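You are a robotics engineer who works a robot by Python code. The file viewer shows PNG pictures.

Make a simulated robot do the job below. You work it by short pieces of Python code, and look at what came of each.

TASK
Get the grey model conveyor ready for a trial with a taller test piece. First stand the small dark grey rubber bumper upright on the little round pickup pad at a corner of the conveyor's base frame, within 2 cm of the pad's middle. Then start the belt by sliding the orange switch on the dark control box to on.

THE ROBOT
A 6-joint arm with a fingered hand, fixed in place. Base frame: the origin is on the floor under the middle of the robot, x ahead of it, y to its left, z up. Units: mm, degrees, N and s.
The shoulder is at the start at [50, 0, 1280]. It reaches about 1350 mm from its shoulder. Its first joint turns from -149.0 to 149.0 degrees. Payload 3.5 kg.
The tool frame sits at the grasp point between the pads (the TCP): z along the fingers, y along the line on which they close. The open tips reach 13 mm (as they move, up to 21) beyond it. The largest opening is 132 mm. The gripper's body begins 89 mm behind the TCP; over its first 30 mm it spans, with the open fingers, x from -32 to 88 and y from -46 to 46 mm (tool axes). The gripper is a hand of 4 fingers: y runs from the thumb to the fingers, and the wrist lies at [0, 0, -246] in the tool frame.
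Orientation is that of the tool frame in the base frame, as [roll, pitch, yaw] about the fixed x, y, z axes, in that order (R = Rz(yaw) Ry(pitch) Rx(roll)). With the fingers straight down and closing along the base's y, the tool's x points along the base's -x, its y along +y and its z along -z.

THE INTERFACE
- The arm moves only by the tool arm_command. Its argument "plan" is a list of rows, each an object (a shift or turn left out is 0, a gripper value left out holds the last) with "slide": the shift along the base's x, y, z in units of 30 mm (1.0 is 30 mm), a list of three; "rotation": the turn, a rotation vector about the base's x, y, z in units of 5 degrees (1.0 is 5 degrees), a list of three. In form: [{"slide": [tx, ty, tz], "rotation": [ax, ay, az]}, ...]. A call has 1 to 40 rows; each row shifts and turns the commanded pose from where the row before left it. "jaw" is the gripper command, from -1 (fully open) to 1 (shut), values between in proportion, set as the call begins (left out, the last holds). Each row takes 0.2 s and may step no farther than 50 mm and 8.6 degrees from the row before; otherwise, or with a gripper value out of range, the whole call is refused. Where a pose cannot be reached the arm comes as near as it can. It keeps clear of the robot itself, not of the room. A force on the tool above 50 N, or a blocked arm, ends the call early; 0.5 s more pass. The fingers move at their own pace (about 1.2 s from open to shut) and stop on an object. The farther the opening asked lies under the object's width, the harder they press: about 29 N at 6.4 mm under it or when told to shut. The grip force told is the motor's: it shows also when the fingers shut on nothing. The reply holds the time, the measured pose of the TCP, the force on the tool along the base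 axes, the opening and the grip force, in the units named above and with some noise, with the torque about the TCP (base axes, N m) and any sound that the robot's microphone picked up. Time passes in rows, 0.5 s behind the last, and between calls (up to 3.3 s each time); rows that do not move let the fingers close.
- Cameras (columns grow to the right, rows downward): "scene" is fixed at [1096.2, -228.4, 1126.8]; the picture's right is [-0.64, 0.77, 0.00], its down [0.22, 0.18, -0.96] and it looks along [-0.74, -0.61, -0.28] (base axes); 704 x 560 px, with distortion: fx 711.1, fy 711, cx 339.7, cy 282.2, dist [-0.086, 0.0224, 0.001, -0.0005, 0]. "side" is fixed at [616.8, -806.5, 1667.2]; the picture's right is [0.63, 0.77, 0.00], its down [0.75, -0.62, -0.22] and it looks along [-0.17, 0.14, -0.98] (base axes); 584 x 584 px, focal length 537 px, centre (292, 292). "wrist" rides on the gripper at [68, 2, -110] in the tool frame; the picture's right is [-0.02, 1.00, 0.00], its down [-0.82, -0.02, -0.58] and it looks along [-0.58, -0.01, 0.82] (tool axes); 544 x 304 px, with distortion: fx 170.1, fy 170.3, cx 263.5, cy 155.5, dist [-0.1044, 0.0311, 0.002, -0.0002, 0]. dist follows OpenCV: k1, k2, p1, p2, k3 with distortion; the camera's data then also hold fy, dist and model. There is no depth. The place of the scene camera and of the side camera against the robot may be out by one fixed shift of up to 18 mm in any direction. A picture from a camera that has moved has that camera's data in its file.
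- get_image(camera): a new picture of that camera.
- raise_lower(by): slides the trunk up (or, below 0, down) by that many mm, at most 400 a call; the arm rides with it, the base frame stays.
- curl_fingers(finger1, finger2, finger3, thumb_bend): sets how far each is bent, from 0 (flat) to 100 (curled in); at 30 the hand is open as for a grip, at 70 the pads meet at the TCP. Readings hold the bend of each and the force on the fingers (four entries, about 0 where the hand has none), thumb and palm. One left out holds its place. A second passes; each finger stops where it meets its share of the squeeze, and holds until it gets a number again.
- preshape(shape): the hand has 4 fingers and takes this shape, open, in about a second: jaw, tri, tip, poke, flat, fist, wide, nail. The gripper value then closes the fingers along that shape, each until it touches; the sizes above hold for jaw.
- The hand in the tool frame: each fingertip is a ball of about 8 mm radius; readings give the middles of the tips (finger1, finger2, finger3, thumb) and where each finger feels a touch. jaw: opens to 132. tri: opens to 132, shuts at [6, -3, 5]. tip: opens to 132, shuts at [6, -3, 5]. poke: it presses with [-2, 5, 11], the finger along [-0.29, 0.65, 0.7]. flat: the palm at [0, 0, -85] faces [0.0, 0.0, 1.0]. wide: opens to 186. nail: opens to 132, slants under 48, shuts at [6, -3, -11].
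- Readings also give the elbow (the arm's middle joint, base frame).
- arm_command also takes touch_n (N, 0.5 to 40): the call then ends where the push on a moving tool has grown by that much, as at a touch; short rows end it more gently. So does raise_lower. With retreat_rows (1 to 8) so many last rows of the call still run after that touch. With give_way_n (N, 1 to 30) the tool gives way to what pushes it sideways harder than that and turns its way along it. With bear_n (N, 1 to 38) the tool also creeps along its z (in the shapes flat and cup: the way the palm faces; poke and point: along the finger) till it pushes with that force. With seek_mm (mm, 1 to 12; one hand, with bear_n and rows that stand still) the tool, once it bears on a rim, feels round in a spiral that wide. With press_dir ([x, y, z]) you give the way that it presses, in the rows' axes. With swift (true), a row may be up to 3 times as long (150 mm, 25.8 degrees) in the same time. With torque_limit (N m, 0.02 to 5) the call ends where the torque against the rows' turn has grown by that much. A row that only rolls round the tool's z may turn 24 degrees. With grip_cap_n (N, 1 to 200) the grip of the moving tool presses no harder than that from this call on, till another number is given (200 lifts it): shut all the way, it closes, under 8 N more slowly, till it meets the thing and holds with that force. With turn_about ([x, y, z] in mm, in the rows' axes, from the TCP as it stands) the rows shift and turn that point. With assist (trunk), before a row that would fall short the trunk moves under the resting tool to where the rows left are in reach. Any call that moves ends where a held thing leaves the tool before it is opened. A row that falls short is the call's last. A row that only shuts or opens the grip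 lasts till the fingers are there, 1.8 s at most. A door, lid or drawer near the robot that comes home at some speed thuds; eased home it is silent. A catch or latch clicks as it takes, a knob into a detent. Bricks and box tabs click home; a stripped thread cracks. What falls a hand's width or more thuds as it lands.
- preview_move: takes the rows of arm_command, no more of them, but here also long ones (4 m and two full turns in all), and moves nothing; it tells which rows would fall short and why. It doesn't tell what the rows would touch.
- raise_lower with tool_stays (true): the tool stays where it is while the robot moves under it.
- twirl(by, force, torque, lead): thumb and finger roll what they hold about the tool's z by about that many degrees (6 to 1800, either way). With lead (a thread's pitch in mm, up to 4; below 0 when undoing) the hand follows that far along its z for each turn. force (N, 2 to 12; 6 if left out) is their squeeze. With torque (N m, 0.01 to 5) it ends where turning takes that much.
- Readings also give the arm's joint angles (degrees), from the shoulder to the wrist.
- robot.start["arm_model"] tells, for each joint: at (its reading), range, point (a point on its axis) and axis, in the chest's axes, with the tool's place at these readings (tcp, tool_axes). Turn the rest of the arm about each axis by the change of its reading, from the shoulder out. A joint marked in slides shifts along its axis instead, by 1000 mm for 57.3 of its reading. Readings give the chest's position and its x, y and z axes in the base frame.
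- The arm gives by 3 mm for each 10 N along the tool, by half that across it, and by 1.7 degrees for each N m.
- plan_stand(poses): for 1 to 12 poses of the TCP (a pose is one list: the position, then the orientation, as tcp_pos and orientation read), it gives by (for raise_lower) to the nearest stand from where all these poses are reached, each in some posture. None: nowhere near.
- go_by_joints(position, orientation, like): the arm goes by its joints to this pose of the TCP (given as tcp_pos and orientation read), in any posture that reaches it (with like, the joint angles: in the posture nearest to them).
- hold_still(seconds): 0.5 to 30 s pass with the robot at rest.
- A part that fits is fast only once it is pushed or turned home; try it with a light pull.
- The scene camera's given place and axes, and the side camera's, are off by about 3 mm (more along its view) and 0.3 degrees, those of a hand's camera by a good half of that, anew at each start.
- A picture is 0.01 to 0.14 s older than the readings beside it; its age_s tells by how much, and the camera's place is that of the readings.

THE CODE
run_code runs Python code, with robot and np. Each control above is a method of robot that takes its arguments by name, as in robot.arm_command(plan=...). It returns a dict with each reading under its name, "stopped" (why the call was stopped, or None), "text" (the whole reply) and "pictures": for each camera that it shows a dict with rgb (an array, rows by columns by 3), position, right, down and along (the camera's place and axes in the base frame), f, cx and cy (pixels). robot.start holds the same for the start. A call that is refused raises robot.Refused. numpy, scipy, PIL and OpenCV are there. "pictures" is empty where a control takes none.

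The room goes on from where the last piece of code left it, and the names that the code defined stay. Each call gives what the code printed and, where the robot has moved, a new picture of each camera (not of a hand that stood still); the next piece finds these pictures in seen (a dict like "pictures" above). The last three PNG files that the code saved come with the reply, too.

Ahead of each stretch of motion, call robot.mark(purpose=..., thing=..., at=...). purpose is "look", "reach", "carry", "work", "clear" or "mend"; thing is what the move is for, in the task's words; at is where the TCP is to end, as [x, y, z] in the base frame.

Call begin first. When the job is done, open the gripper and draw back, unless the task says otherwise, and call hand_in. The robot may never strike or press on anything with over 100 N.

Request:
begin()

```text
The code runs in /workdir/runs/start0.
time: 0.0
tcp_pos: [658.9, -467.2, 1034.5]
orientation: [-179.9, 0.0, 179.9]
contact_force: [-0.9, -0.5, 0.2]
wrist_torque: [-0.01, -0.01, -0.01]
finger_gap: 132.1
grip_force: 0.0
shape: jaw
bend: [30.0, 30.0, 30.0, 30.0]
finger forces: [0.1, 0.1, 0.0, 0.0, 0.0, 0.0]
fingertips: [[17.3, 73.6, 4.7], [-18.1, 74.3, 4.9], [-17.9, -73.4, 5.2], [18.2, -74.1, 4.8]]
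joint angles: [37.5, 0.0, 7.3, 9.1, 0.0, -90.0, -127.5]
elbow: [578.7, -407.3, 1282.0]
trunk travel left (down, up): [-945.0, 25.0]
chest position: [0.2, 0.4, 1279.1]
chest axes: [[1.0, 0.0002, 0.0], [-0.0002, 1.0, 0.0], [0.0, 0.0, 1.0]]
at 0 s; pictures: scene, wrist, side
```

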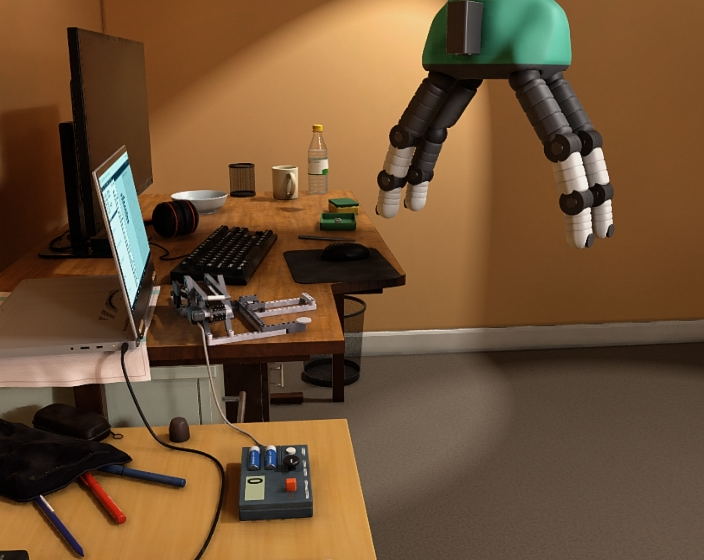

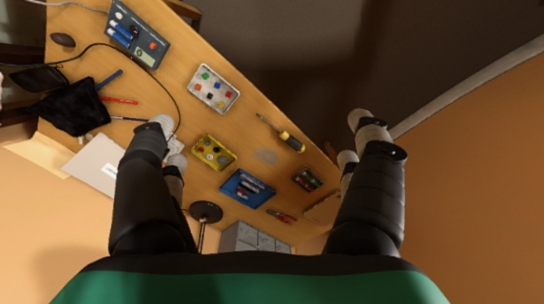

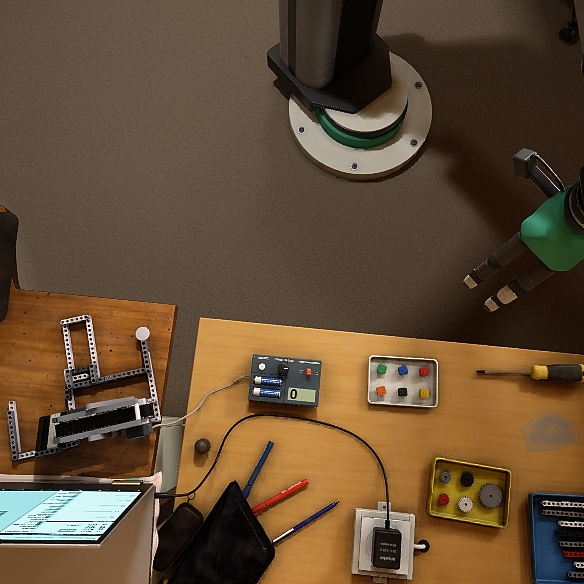

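```python
from PIL import Image
import cv2
print(robot.start.keys())
print(robot.start['arm_model'])
P=robot.start['pictures']
for k,v in P.items():
    print(k,{a:b for a,b in v.items() if a!='rgb'})
def crop(pic,box,s,name):
    im=Image.fromarray(pic['rgb']).crop(box)
    im=im.resize((im.width*s,im.height*s),Image.BICUBIC); im.save(name)
crop(P['scene'],(150,250,350,540),4,'a.png')
crop(P['side'],(0,300,340,480),4,'b.png')
crop(P['wrist'],(30,0,230,120),5,'c.png')
```

```text
dict_keys(['stopped', 'text', 'time', 'tcp_pos', 'orientation', 'contact_force', 'wrist_torque', 'finger_gap', 'grip_force', 'shape', 'bend', 'finger forces', 'fingertips', 'joint angles', 'elbow', 'trunk travel left (down, up)', 'chest position', 'chest axes', 'pictures', 'arm_model'])
{'at': [37.5, 0.0, 7.33, 9.14, 0.0, -90.0, -127.51], 'range': [[-147.0, 147.0], [0.0, 0.0], [0.0, 18.0], [0.0, 18.0], [-164.0, 164.0], [-115.0, 115.0], [-172.0, 172.0]], 'point': [[50.0, 0.0, -110.0], [50.0, 0.0, 0.0], [437.1, -297.0, 0.0], [579.5, -406.2, 0.0], [579.5, -406.2, 0.0], [658.8, -467.1, 0.0], [658.8, -467.1, -65.0]], 'axis': [[0.0, 0.0, -1.0], [0.0, 0.0, 0.0], [0.7934, -0.6087, 0.0], [0.7934, -0.6087, 0.0], [0.7934, -0.6087, 0.0], [-0.6087, -0.7934, 0.0], [0.0, 0.0, -1.0]], 'slides': [False, False, True, True, False, False, False], 'tcp': [658.8, -467.1, -246.4], 'tool_axes': [[-1.0, -0.0002, 0.0], [-0.0002, 1.0, 0.0], [0.0, 0.0, -1.0]]}
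scene {'position': array([1096.2, -228.4, 1126.8]), 'right': array([-0.6403,  0.7682,  0.    ]), 'down': array([ 0.2171,  0.1809, -0.9592]), 'along': array([-0.7368, -0.6142, -0.2826]), 'f': 711.1, 'cx': 339.7, 'cy': 282.2, 'fy': 711.0, 'dist': array([-0.086 ,  0.0224,  0.001 , -0.0005,  0.    ]), 'model': 'radial', 'age_s': 0.085}
wrist {'position': array([ 590.9, -465.8, 1143.2]), 'right': array([ 2.450e-02,  9.997e-01, -2.000e-04]), 'down': array([ 0.8159, -0.0198,  0.5779]), 'along': array([ 0.5777, -0.0144, -0.8161]), 'f': 170.1, 'cx': 263.5, 'cy': 155.5, 'fy': 170.3, 'dist': array([-0.1044,  0.0311,  0.002 , -0.0002,  0.    ]), 'model': 'radial', 'age_s': 0.078}
side {'position': array([ 616.8, -806.5, 1667.2]), 'right': array([0.6349, 0.7726, 0.    ]), 'down': array([ 0.7537, -0.6194, -0.2198]), 'along': array([-0.1698,  0.1395, -0.9755]), 'f': 536.9, 'cx': 292.0, 'cy': 292.0, 'age_s': 0.071}
at 0 s; pictures: a.png, b.png, c.png
```

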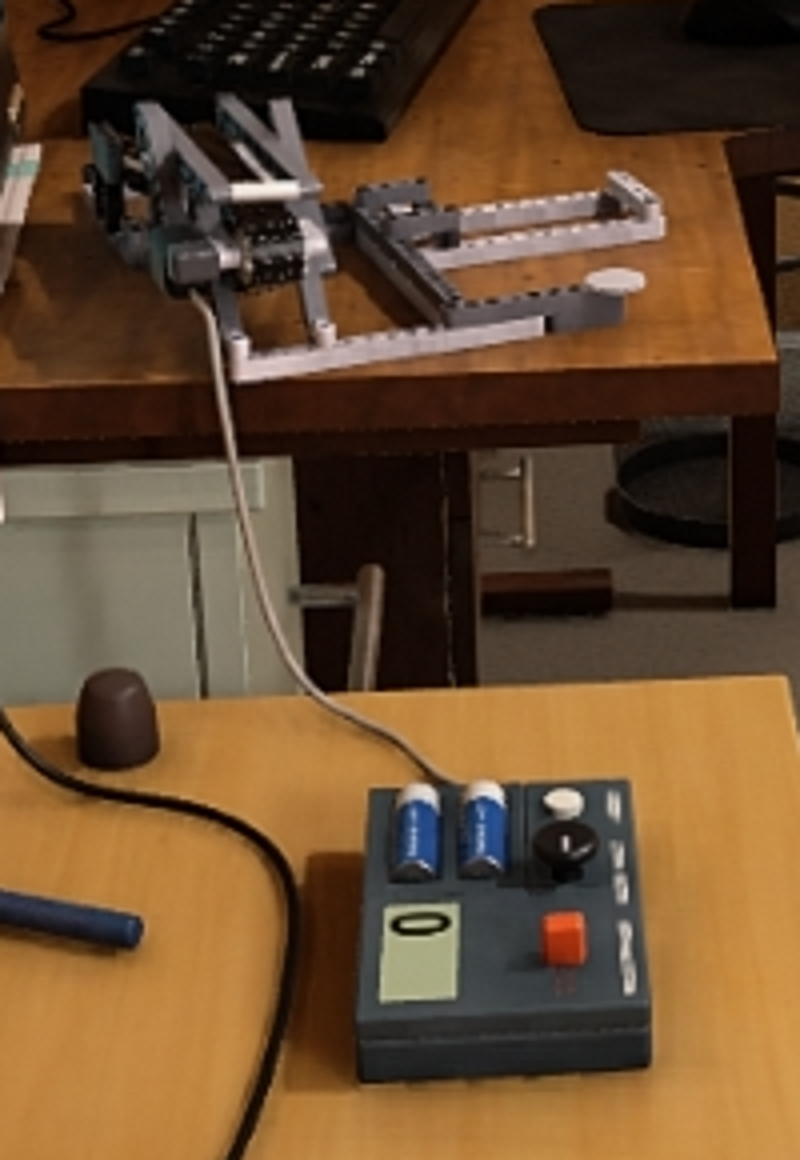

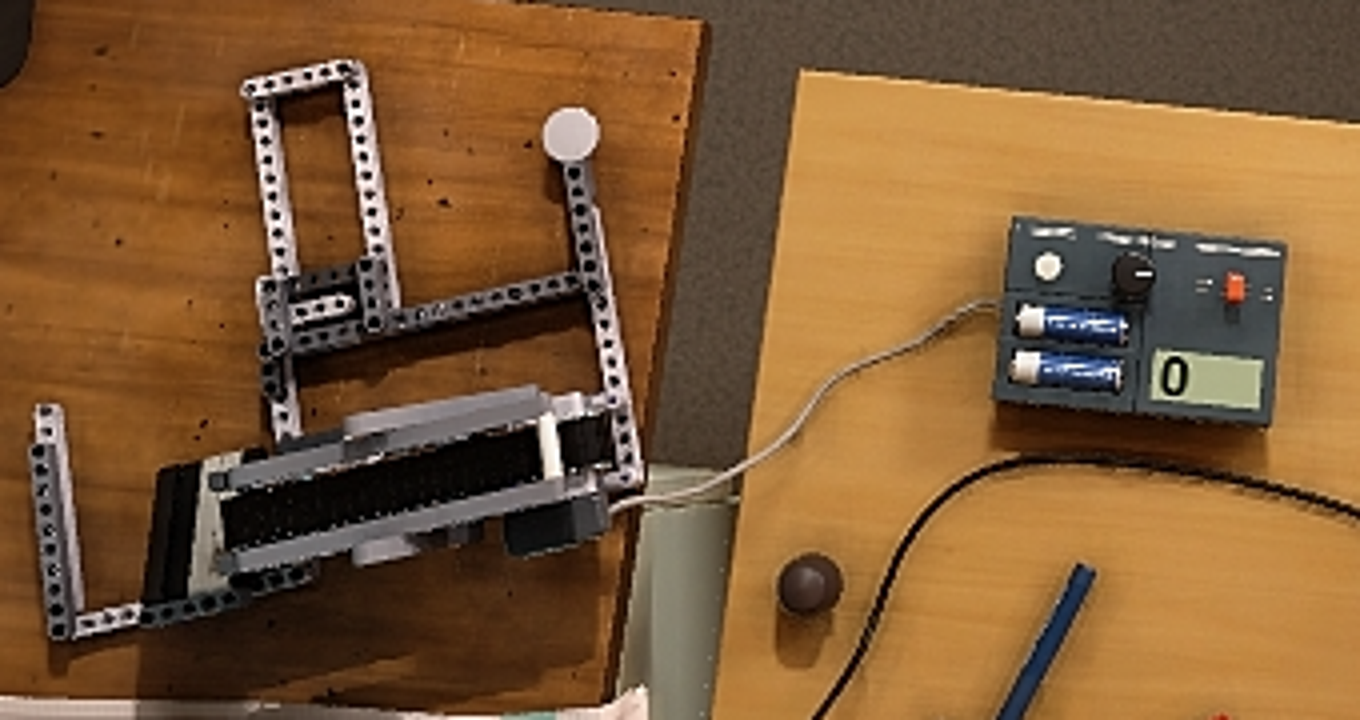

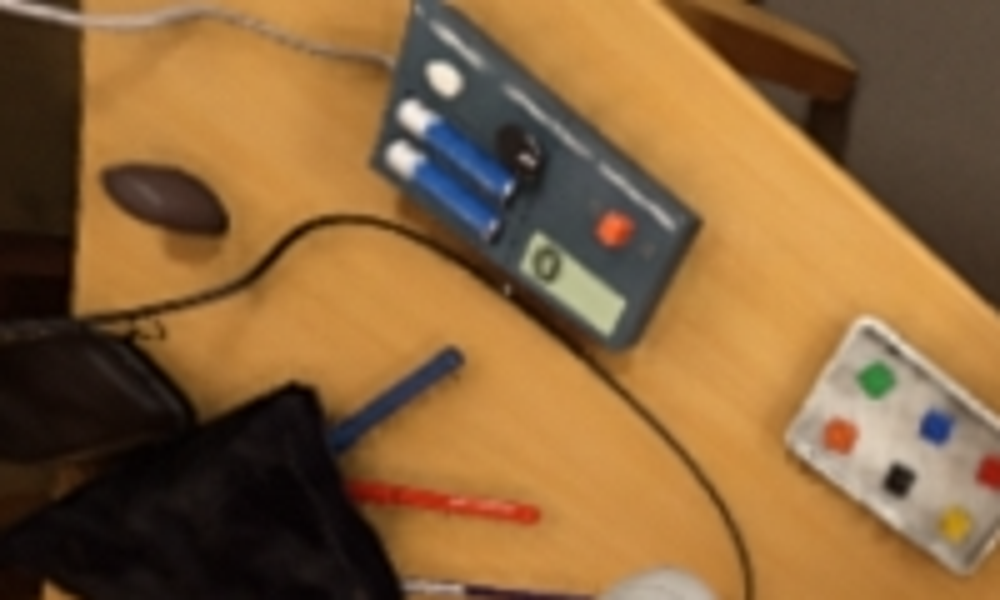

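```python
def ray(pic,u,v):
    fx=pic['f'];fy=pic.get('fy',fx)
    K=np.array([[fx,0,pic['cx']],[0,fy,pic['cy']],[0,0,1.]])
    d=pic.get('dist',None)
    d=np.zeros(5) if d is None else np.array(d,float)
    p=cv2.undistortPointsIter(np.array([[[u,v]]],float),K,d,None,None,(3,100,1e-9))[0,0]
    r=p[0]*np.array(pic['right'])+p[1]*np.array(pic['down'])+np.array(pic['along'])
    return np.array(pic['position'],float),r/np.linalg.norm(r)
def proj(pic,X):
    X=np.array(X,float)-np.array(pic['position'])
    c=np.array([X@pic['right'],X@pic['down'],X@pic['along']])
    fx=pic['f'];fy=pic.get('fy',fx)
    K=np.array([[fx,0,pic['cx']],[0,fy,pic['cy']],[0,0,1.]])
    d=pic.get('dist',None)
    d=np.zeros(5) if d is None else np.array(d,float)
    return cv2.projectPoints(c[None],np.zeros(3),np.zeros(3),K,d)[0][0,0]
def tri(*rs):
    A=np.zeros((3,3));b=np.zeros(3)
    for o,d in rs:
        M=np.eye(3)-np.outer(d,d);A+=M;b+=M@o
    X=np.linalg.solve(A,b)
    return X,[float(np.linalg.norm(np.cross(X-o,d))) for o,d in rs]
def onz(r,z):
    o,d=r;return o+d*(z-o[2])/d[2]
def avg(cam,n=8):
    ps=[robot.get_image(camera=cam) for i in range(n)]
    pics=[p['pictures'][cam] if 'pictures' in p else p for p in ps]
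    q=dict(pics[0]);q['rgb']=np.mean([p['rgb'] for p in pics],0).round().astype(np.uint8)
    return q
S=avg('scene');D=avg('side');W0=avg('wrist')
crop(S,(225,435,325,530),10,'a.png')
crop(D,(240,345,330,415),12,'b.png')
crop(W0,(100,0,180,80),12,'c.png')
```

```text
at 0 s; pictures: a.png, b.png, c.png
```

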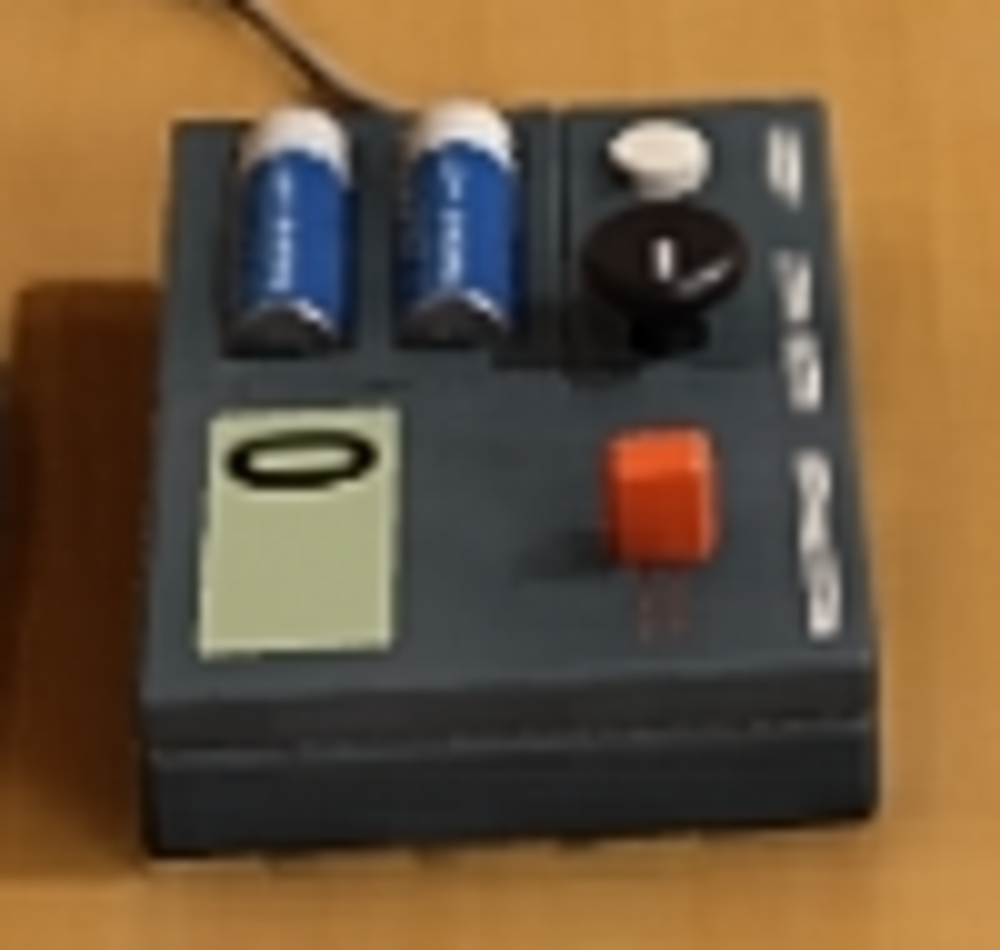

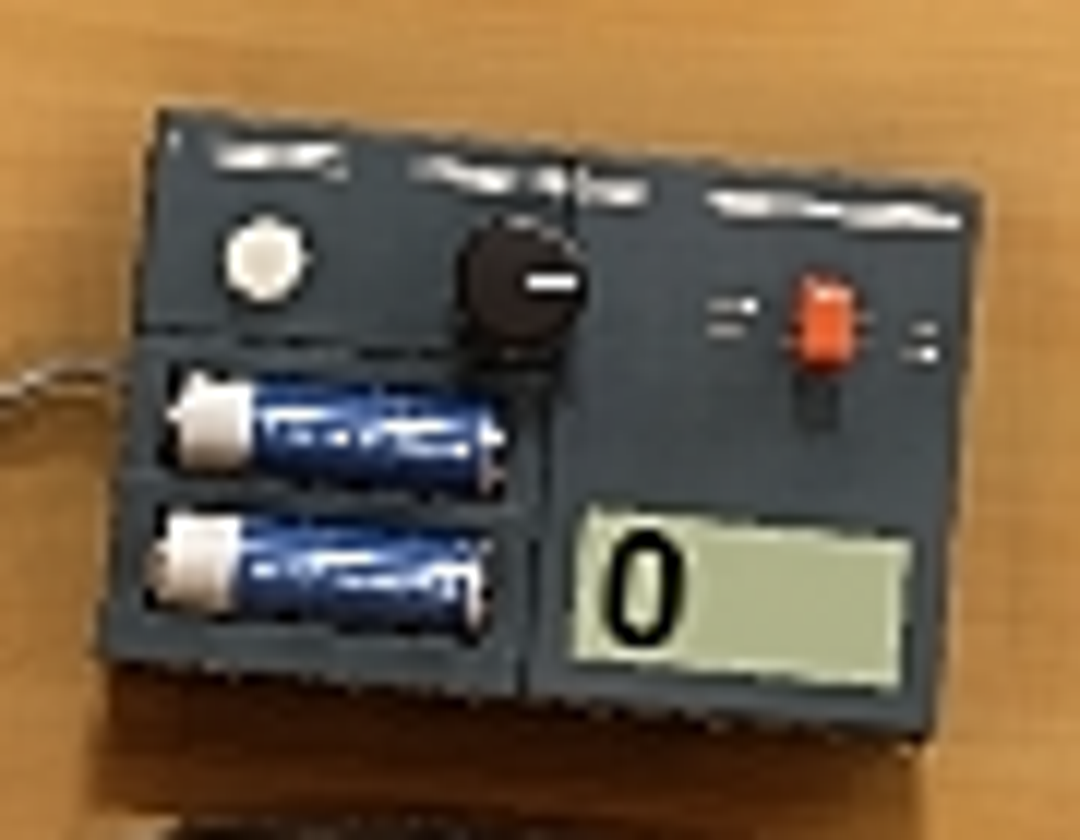

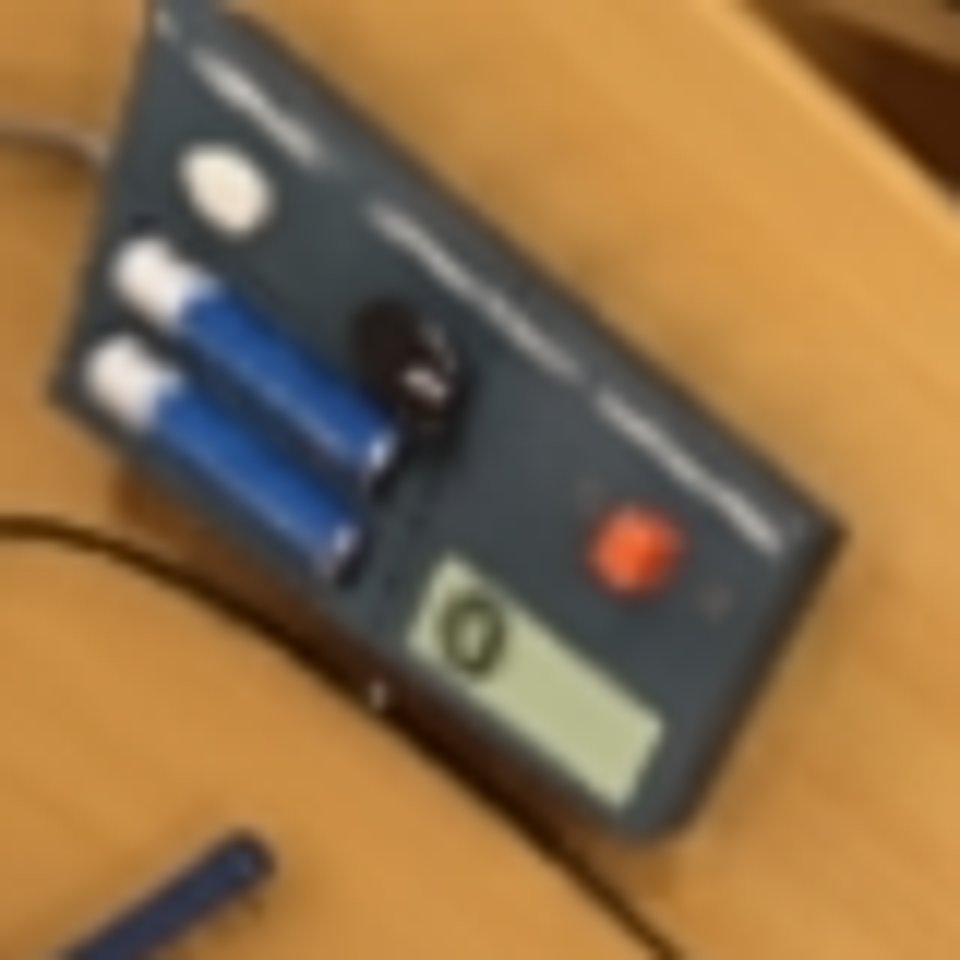

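```python
def uv(box,s,x,y): return (box[0]+x/s-0.5, box[1]+y/s-0.5)
a=lambda x,y: ray(S,*uv((225,435),10,x,y))
b=lambda x,y: ray(D,*uv((240,345),12,x,y))
c=lambda x,y: ray(W0,*uv((100,0),12,x,y))
pts={'white':((660,152),(264,258),(225,187)),
'knobmark':((664,258),(553,283),(425,381)),
'switchtop':((660,452),(826,325),(630,555)),
'lcd1':((212,410),(573,660),(405,640)),
'lcd2':((400,407),(588,508),(445,556)),
'lcd3':((393,648),(912,542),(665,722)),
'lcd4':((200,656),(897,690),(622,810)),
'c1':((172,122),(100,655),(50,395)),
'c2':((825,100),(160,108),None),
'c3':((870,650),(982,192),(822,530)),
'c4':((140,700),(928,742),(640,845))}
for k,(p,q,r) in pts.items():
    X,e=tri(a(*p),b(*q))
    print(k,X.round(1),np.round(e,1),end=' ')
    if r:
        print('wrist pred',proj(W0,X).round(1),'obs',np.round(uv((100,0),12,*r),1), tri(a(*p),c(*r))[0].round(1), tri(b(*q),c(*r))[0].round(1))
    else: print()
crop(S,(160,405,200,450),20,'a.png')
crop(D,(180,425,225,470),20,'b.png')
crop(S,(280,305,325,345),20,'c.png')
```

```text
white [ 514.7 -795.9  664.2] [0.5 0.5] wrist pred [117.5   9.7] obs [118.2  15.1] [ 523.9 -790.   672.4] [ 519.9 -796.6  668.4]
knobmark [ 546.9 -764.3  675.3] [0.5 0.5] wrist pred [134.7  26.6] obs [134.9  31.2] [ 555.  -759.4  682.8] [ 551.7 -764.9  680. ]
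switchtop [ 578.  -735.8  674.4] [0.8 0.8] wrist pred [151.6  41.4] obs [152.   45.8] [ 585.9 -730.5  682.3] [ 582.9 -736.5  678. ]
lcd1 [ 592.  -797.4  662.1] [0.8 0.8] wrist pred [133.4  49.6] obs [133.2  52.8] [ 597.9 -793.1  668.7] [ 595.9 -797.8  667. ]
lcd2 [ 575.9 -781.3  661.4] [0.6 0.6] wrist pred [136.9  41.7] obs [136.6  45.8] [ 583.3 -776.8  669. ] [ 580.6 -781.7  668.2]
lcd3 [ 611.6 -746.1  660.6] [0.5 0.5] wrist pred [155.4  56.5] obs [154.9  59.7] [ 617.  -743.2  666.6] [ 615.1 -746.5  667.2]
lcd4 [ 627.  -762.   660.5] [0.7 0.7] wrist pred [151.8  63.5] obs [151.3  67. ] [ 633.3 -758.   667.8] [ 631.1 -762.4  667.7]
c1 [ 545.9 -853.4  661.1] [0.1 0.1] wrist pred [102.3  28.3] obs [103.7  32.4] [ 553.5 -846.9  668.1] [ 549.9 -853.4  663.2]
c2 [ 485.8 -793.8  660. ] [0.6 0.6] 
c3 [ 577.4 -703.3  661.3] [0.4 0.4] wrist pred [167.   40.1] obs [168.   43.7] [ 584.6 -698.1  668.2] [ 581.5 -703.4  661.3]
c4 [ 635.8 -763.1  658.6] [1. 1.] wrist pred [152.9  67. ] obs [152.8  69.9] [ 641.1 -758.8  665.2] [ 639.5 -763.5  663.3]
at 0 s; pictures: a.png, b.png, c.png
```

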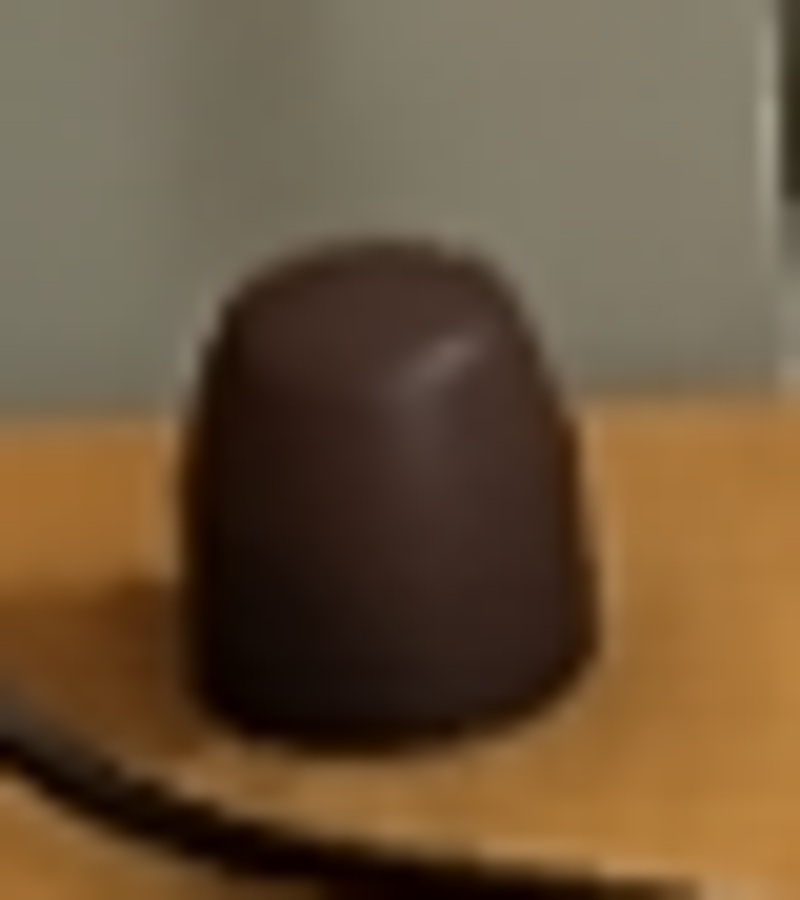

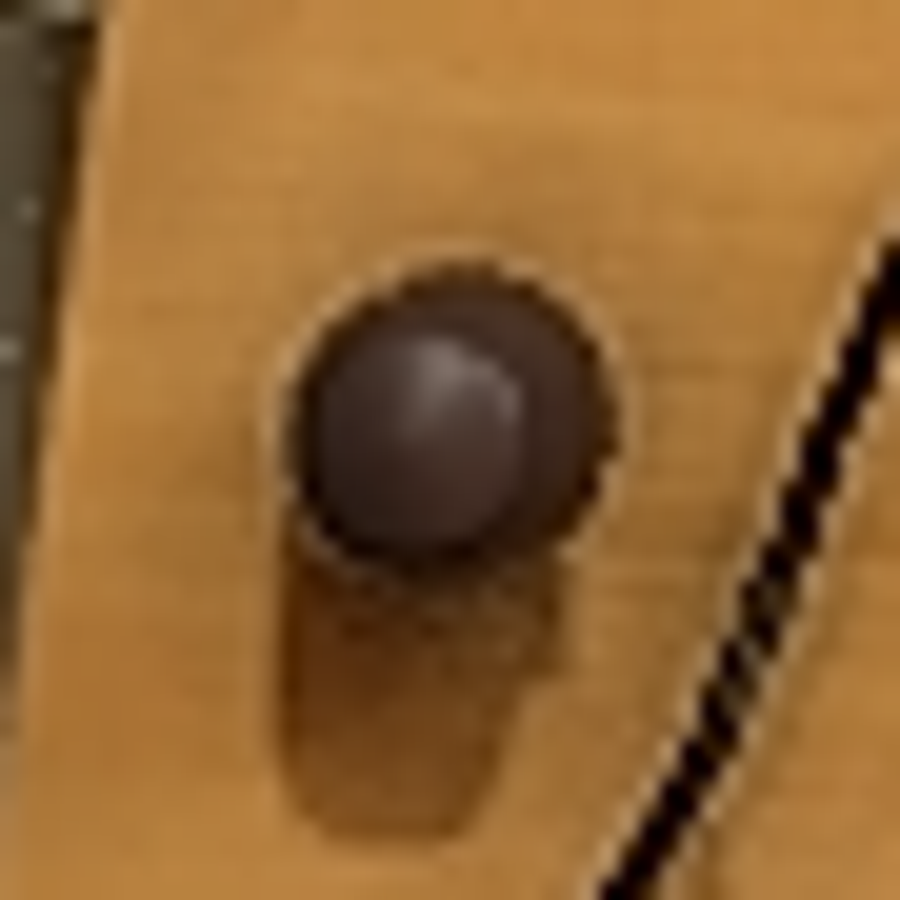

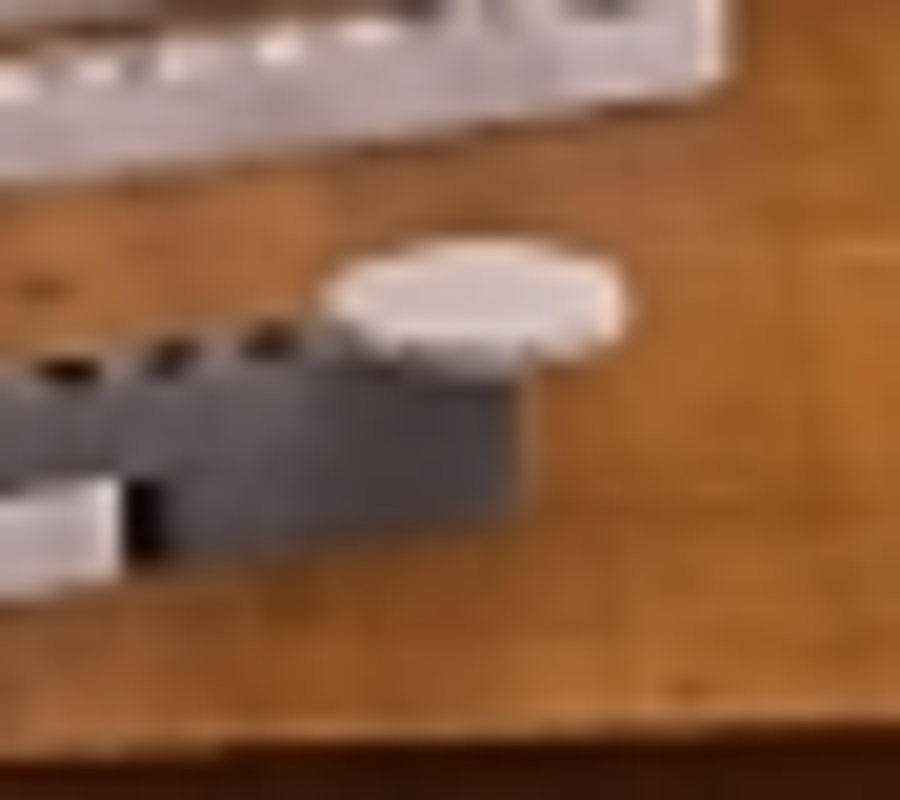

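```python
Bt,e=tri(ray(S,*uv((160,405),20,368,318)),ray(D,*uv((180,425),20,415,440)));print('bumper top',Bt.round(1),e)
Bb,e=tri(ray(S,*uv((160,405),20,395,650)),ray(D,*uv((180,425),20,462,418)));print('bumper base',Bb.round(1),e)
print('dia',20.6*np.dot(Bb-S['position'],S['along'])/711, 15.4*np.dot(Bb-D['position'],D['along'])/537)
Pd,e=tri(ray(S,*uv((280,305),20,478,295)),ray(D,*uv((0,300),4,571,133)));print('pad',Pd.round(1),e, 14.6*np.dot(Pd-S['position'],S['along'])/711)
from scipy.spatial.transform import Rotation as Rot
def Rm(o): return Rot.from_euler('xyz',o,degrees=True).as_matrix()
st=robot.start
R0=Rm(st['orientation'])
tips=[np.array(st['tcp_pos'])+R0@np.array(t) for t in st['fingertips']]
for t in tips: print(t.round(1),proj(S,t).round(1),proj(D,t).round(1),proj(W0,t).round(1))
def cropm(pic,box,s,name,pts=()):
    from PIL import ImageDraw
    im=Image.fromarray(pic['rgb']).crop(box)
    im=im.resize((im.width*s,im.height*s),Image.BICUBIC)
    d=ImageDraw.Draw(im)
    for X in pts:
        p=proj(pic,X); x=(p[0]+.5-box[0])*s;y=(p[1]+.5-box[1])*s
        d.line((x-8,y,x+8,y),fill=(0,255,0));d.line((x,y-8,x,y+8),fill=(0,255,0))
    im.save(name)
cropm(S,(360,110,640,270),5,'a.png',tips)
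cropm(D,(450,230,570,330),10,'b.png',tips)
cropm(W0,(110,90,430,220),4,'c.png',tips)
```

```text
bumper top [ 557.4 -971.3  664. ] [0.15667701312439644, 0.15667701312425975]
bumper base [ 557.2 -971.2  638. ] [0.028743359170806754, 0.02874335917083779]
dia 28.726737146177996 28.422773095893106
pad [ 355.  -917.5  770.9] [0.12123106120079978, 0.12123106120066311] 21.970332144599354
[ 641.7 -393.6 1029.7] [588.4 228.7] [558.2 215. ] [362.8 121.1]
[ 677.1 -392.9 1029.5] [568.2 238.2] [578.9 235.5] [351.1 159.3]
[ 676.7 -540.6 1029.4] [378.3 209.4] [493.4 309.1] [179.4 162.2]
[ 640.6 -541.3 1029.8] [405.4 202.4] [472.4 286.9] [164.2 124.2]
at 0 s; pictures: a.png, b.png, c.png
```

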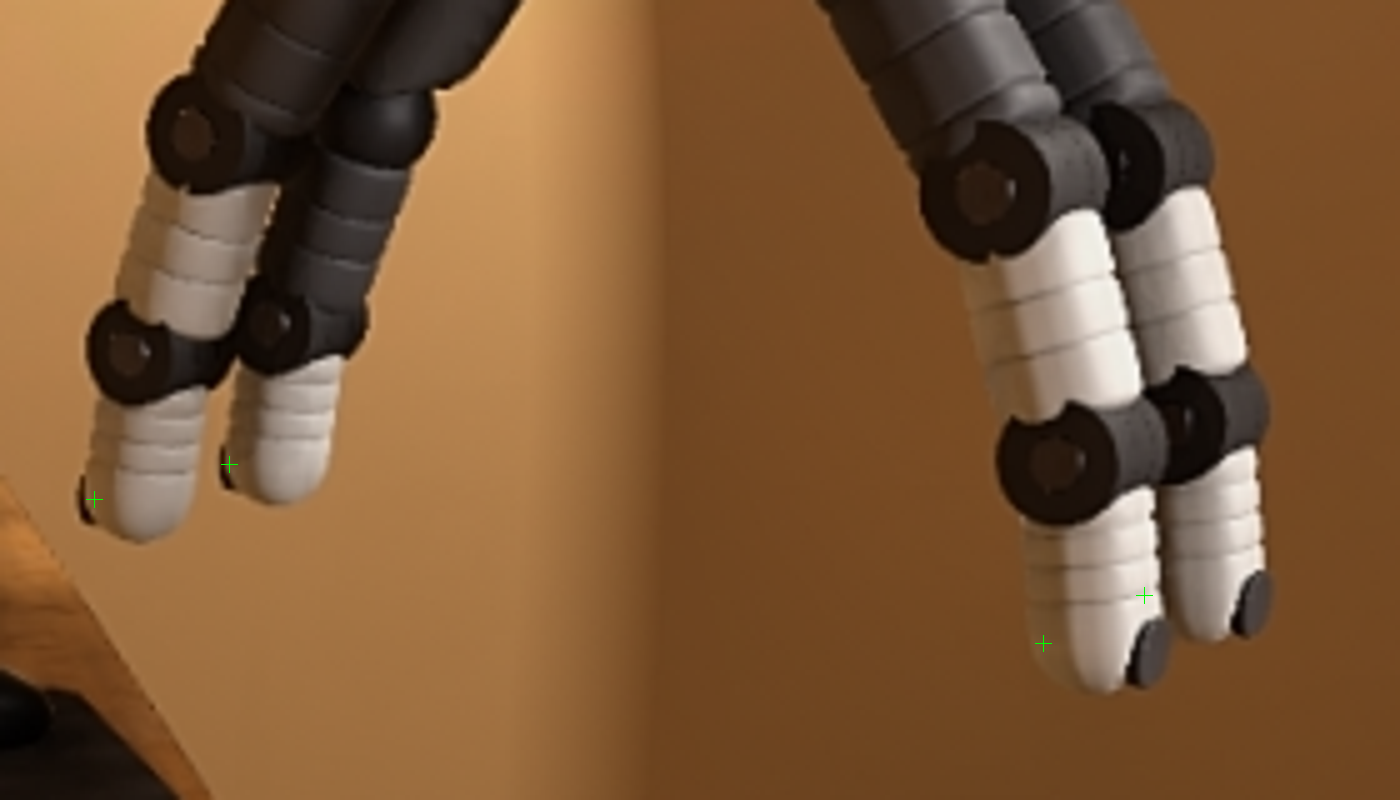

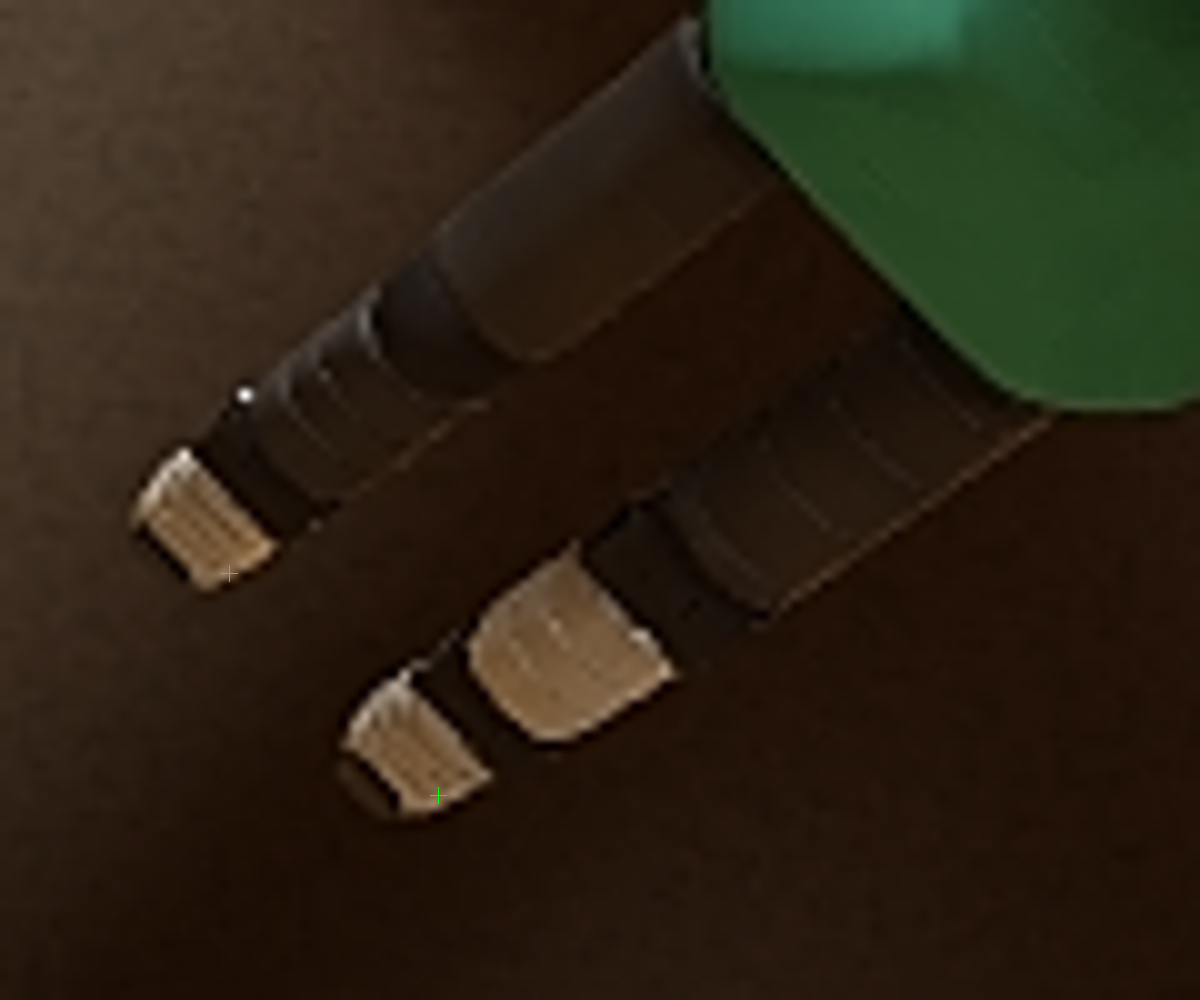

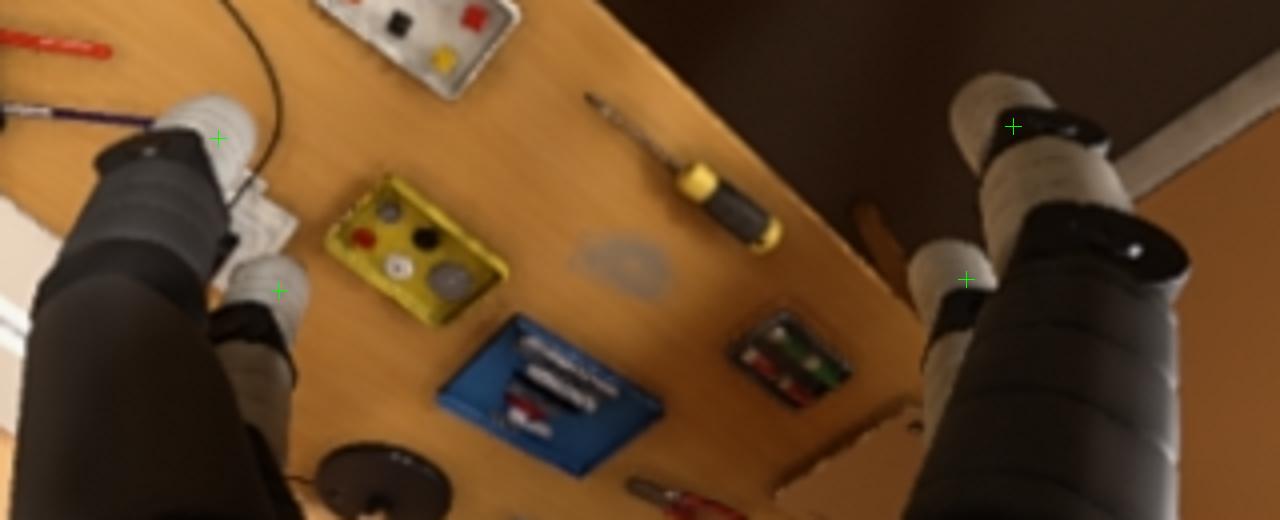

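```python
from scipy.optimize import least_squares
obsS=[uv((360,110),5,*p) for p in [(1205,593),(1095,643),(140,500),(280,462)]]
obsD={2:uv((450,230),10,397,760),3:uv((450,230),10,190,535)}
def res(d):
    r=[]
    for t,o in zip(tips,obsS): r+=list(proj(S,t+d)-o)
    for i,o in obsD.items(): r+=list(proj(D,tips[i]+d)-o)
    return r
f=least_squares(res,np.zeros(3));print('from tips',f.x,np.round(f.fun,1))
def res2(d):
    r=res(d)
    for k,(p,q,w) in pts.items():
        if w:
            X=tri(a(*p),b(*q))[0]-d
            r+=list(0.7*(proj(W0,X)-uv((100,0),12,*w)))
    return r
f=least_squares(res2,np.zeros(3));print('all',f.x,np.round(f.fun,1))
dl=f.x
def T(p,q):
    X,e=tri(ray(S,*p),ray(D,*q));return (X-dl).round(1),np.round(e,1)
print('laptop top near corner',T((92,172),(153,484)))
print('laptop hinge near',T((137,343),(152,480)))
print('desk corner',T((344,341),(177,305)))
print('table corner',T((347,419),(200,318)))
print('belt top white bar',T((216,297),(138,412)))
print('B',Bt-dl,Bb-dl,'pad',Pd-dl)
crop(S,(0,120,260,470),4,'a.png')
crop(D,(0,380,300,584),4,'b.png')
print(robot.preview_move(plan=[{'slide':[0,0,-2]}])['text'])
print(robot.preview_move(plan=[{'slide':[0,0,-10]}])['text'])
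print(robot.plan_stand(poses=[[565,-972,652,180,0,180]]))
```

```text
from tips [-7.87134784  3.42372476 -0.74909628] [-2.8  0.5 -0.3 -0.1  0.8 -0.  -0.9  0.6  1.4 -3.   1.3 -2.6]
all [-8.09676668  3.26783355 -0.73715676] [-2.9  0.4 -0.3 -0.2  0.8 -0.1 -0.9  0.5  1.2 -3.1  1.1 -2.6 -0.3 -0.4
 -0.2 -0.2 -0.4 -0.3  0.1  0.3  0.2 -0.2  0.2  0.3  0.1 -0.1 -0.6  0.2
 -1.   0.2 -0.1  0.3]
laptop top near corner (array([  610. , -1001.7,  1011.5]), array([30., 30.]))
laptop hinge near (array([  565.7, -1051.9,   760.9]), array([3., 3.]))
desk corner (array([ 356.2, -847.7,  752.7]), array([0.5, 0.5]))
table corner (array([ 370.3, -832.2,  637. ]), array([2.1, 2.1]))
belt top white bar (array([ 472. , -991.8,  818.8]), array([1.1, 1.1]))
B [ 565.46424589 -974.59722674  664.72766506] [ 565.27339693 -974.44278921  638.76863061] pad [ 363.12967297 -920.79722345  771.66350787]
would fall short: row 1 (row 1: the arm can't take that pose from this posture; short by 59.0 mm and 0.0 degrees; no clear posture reaches the last pose from here; with assist the robot looks for a place from which the rows are in reach)
fingertips at the last pose, as now bent (base frame): [[641.0, -393.0, 968.0], [677.0, -393.0, 968.0], [677.0, -541.0, 968.0], [641.0, -541.0, 968.0]]
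would fall short: row 1 (row 1: the arm can't take that pose from this posture; short by 299.0 mm and 0.0 degrees; the last pose is in reach with the trunk moved by -300.0 mm; with assist the robot looks for a place from which the rows are in reach)
fingertips at the last pose, as now bent (base frame): [[641.0, -393.0, 728.0], [677.0, -393.0, 728.0], [677.0, -541.0, 728.0], [641.0, -541.0, 728.0]]
{'stopped': None, 'text': 'by: None', 'by': None, 'pictures': {}}
at 0 s; pictures: scene, wrist, side, a.png, b.png
```

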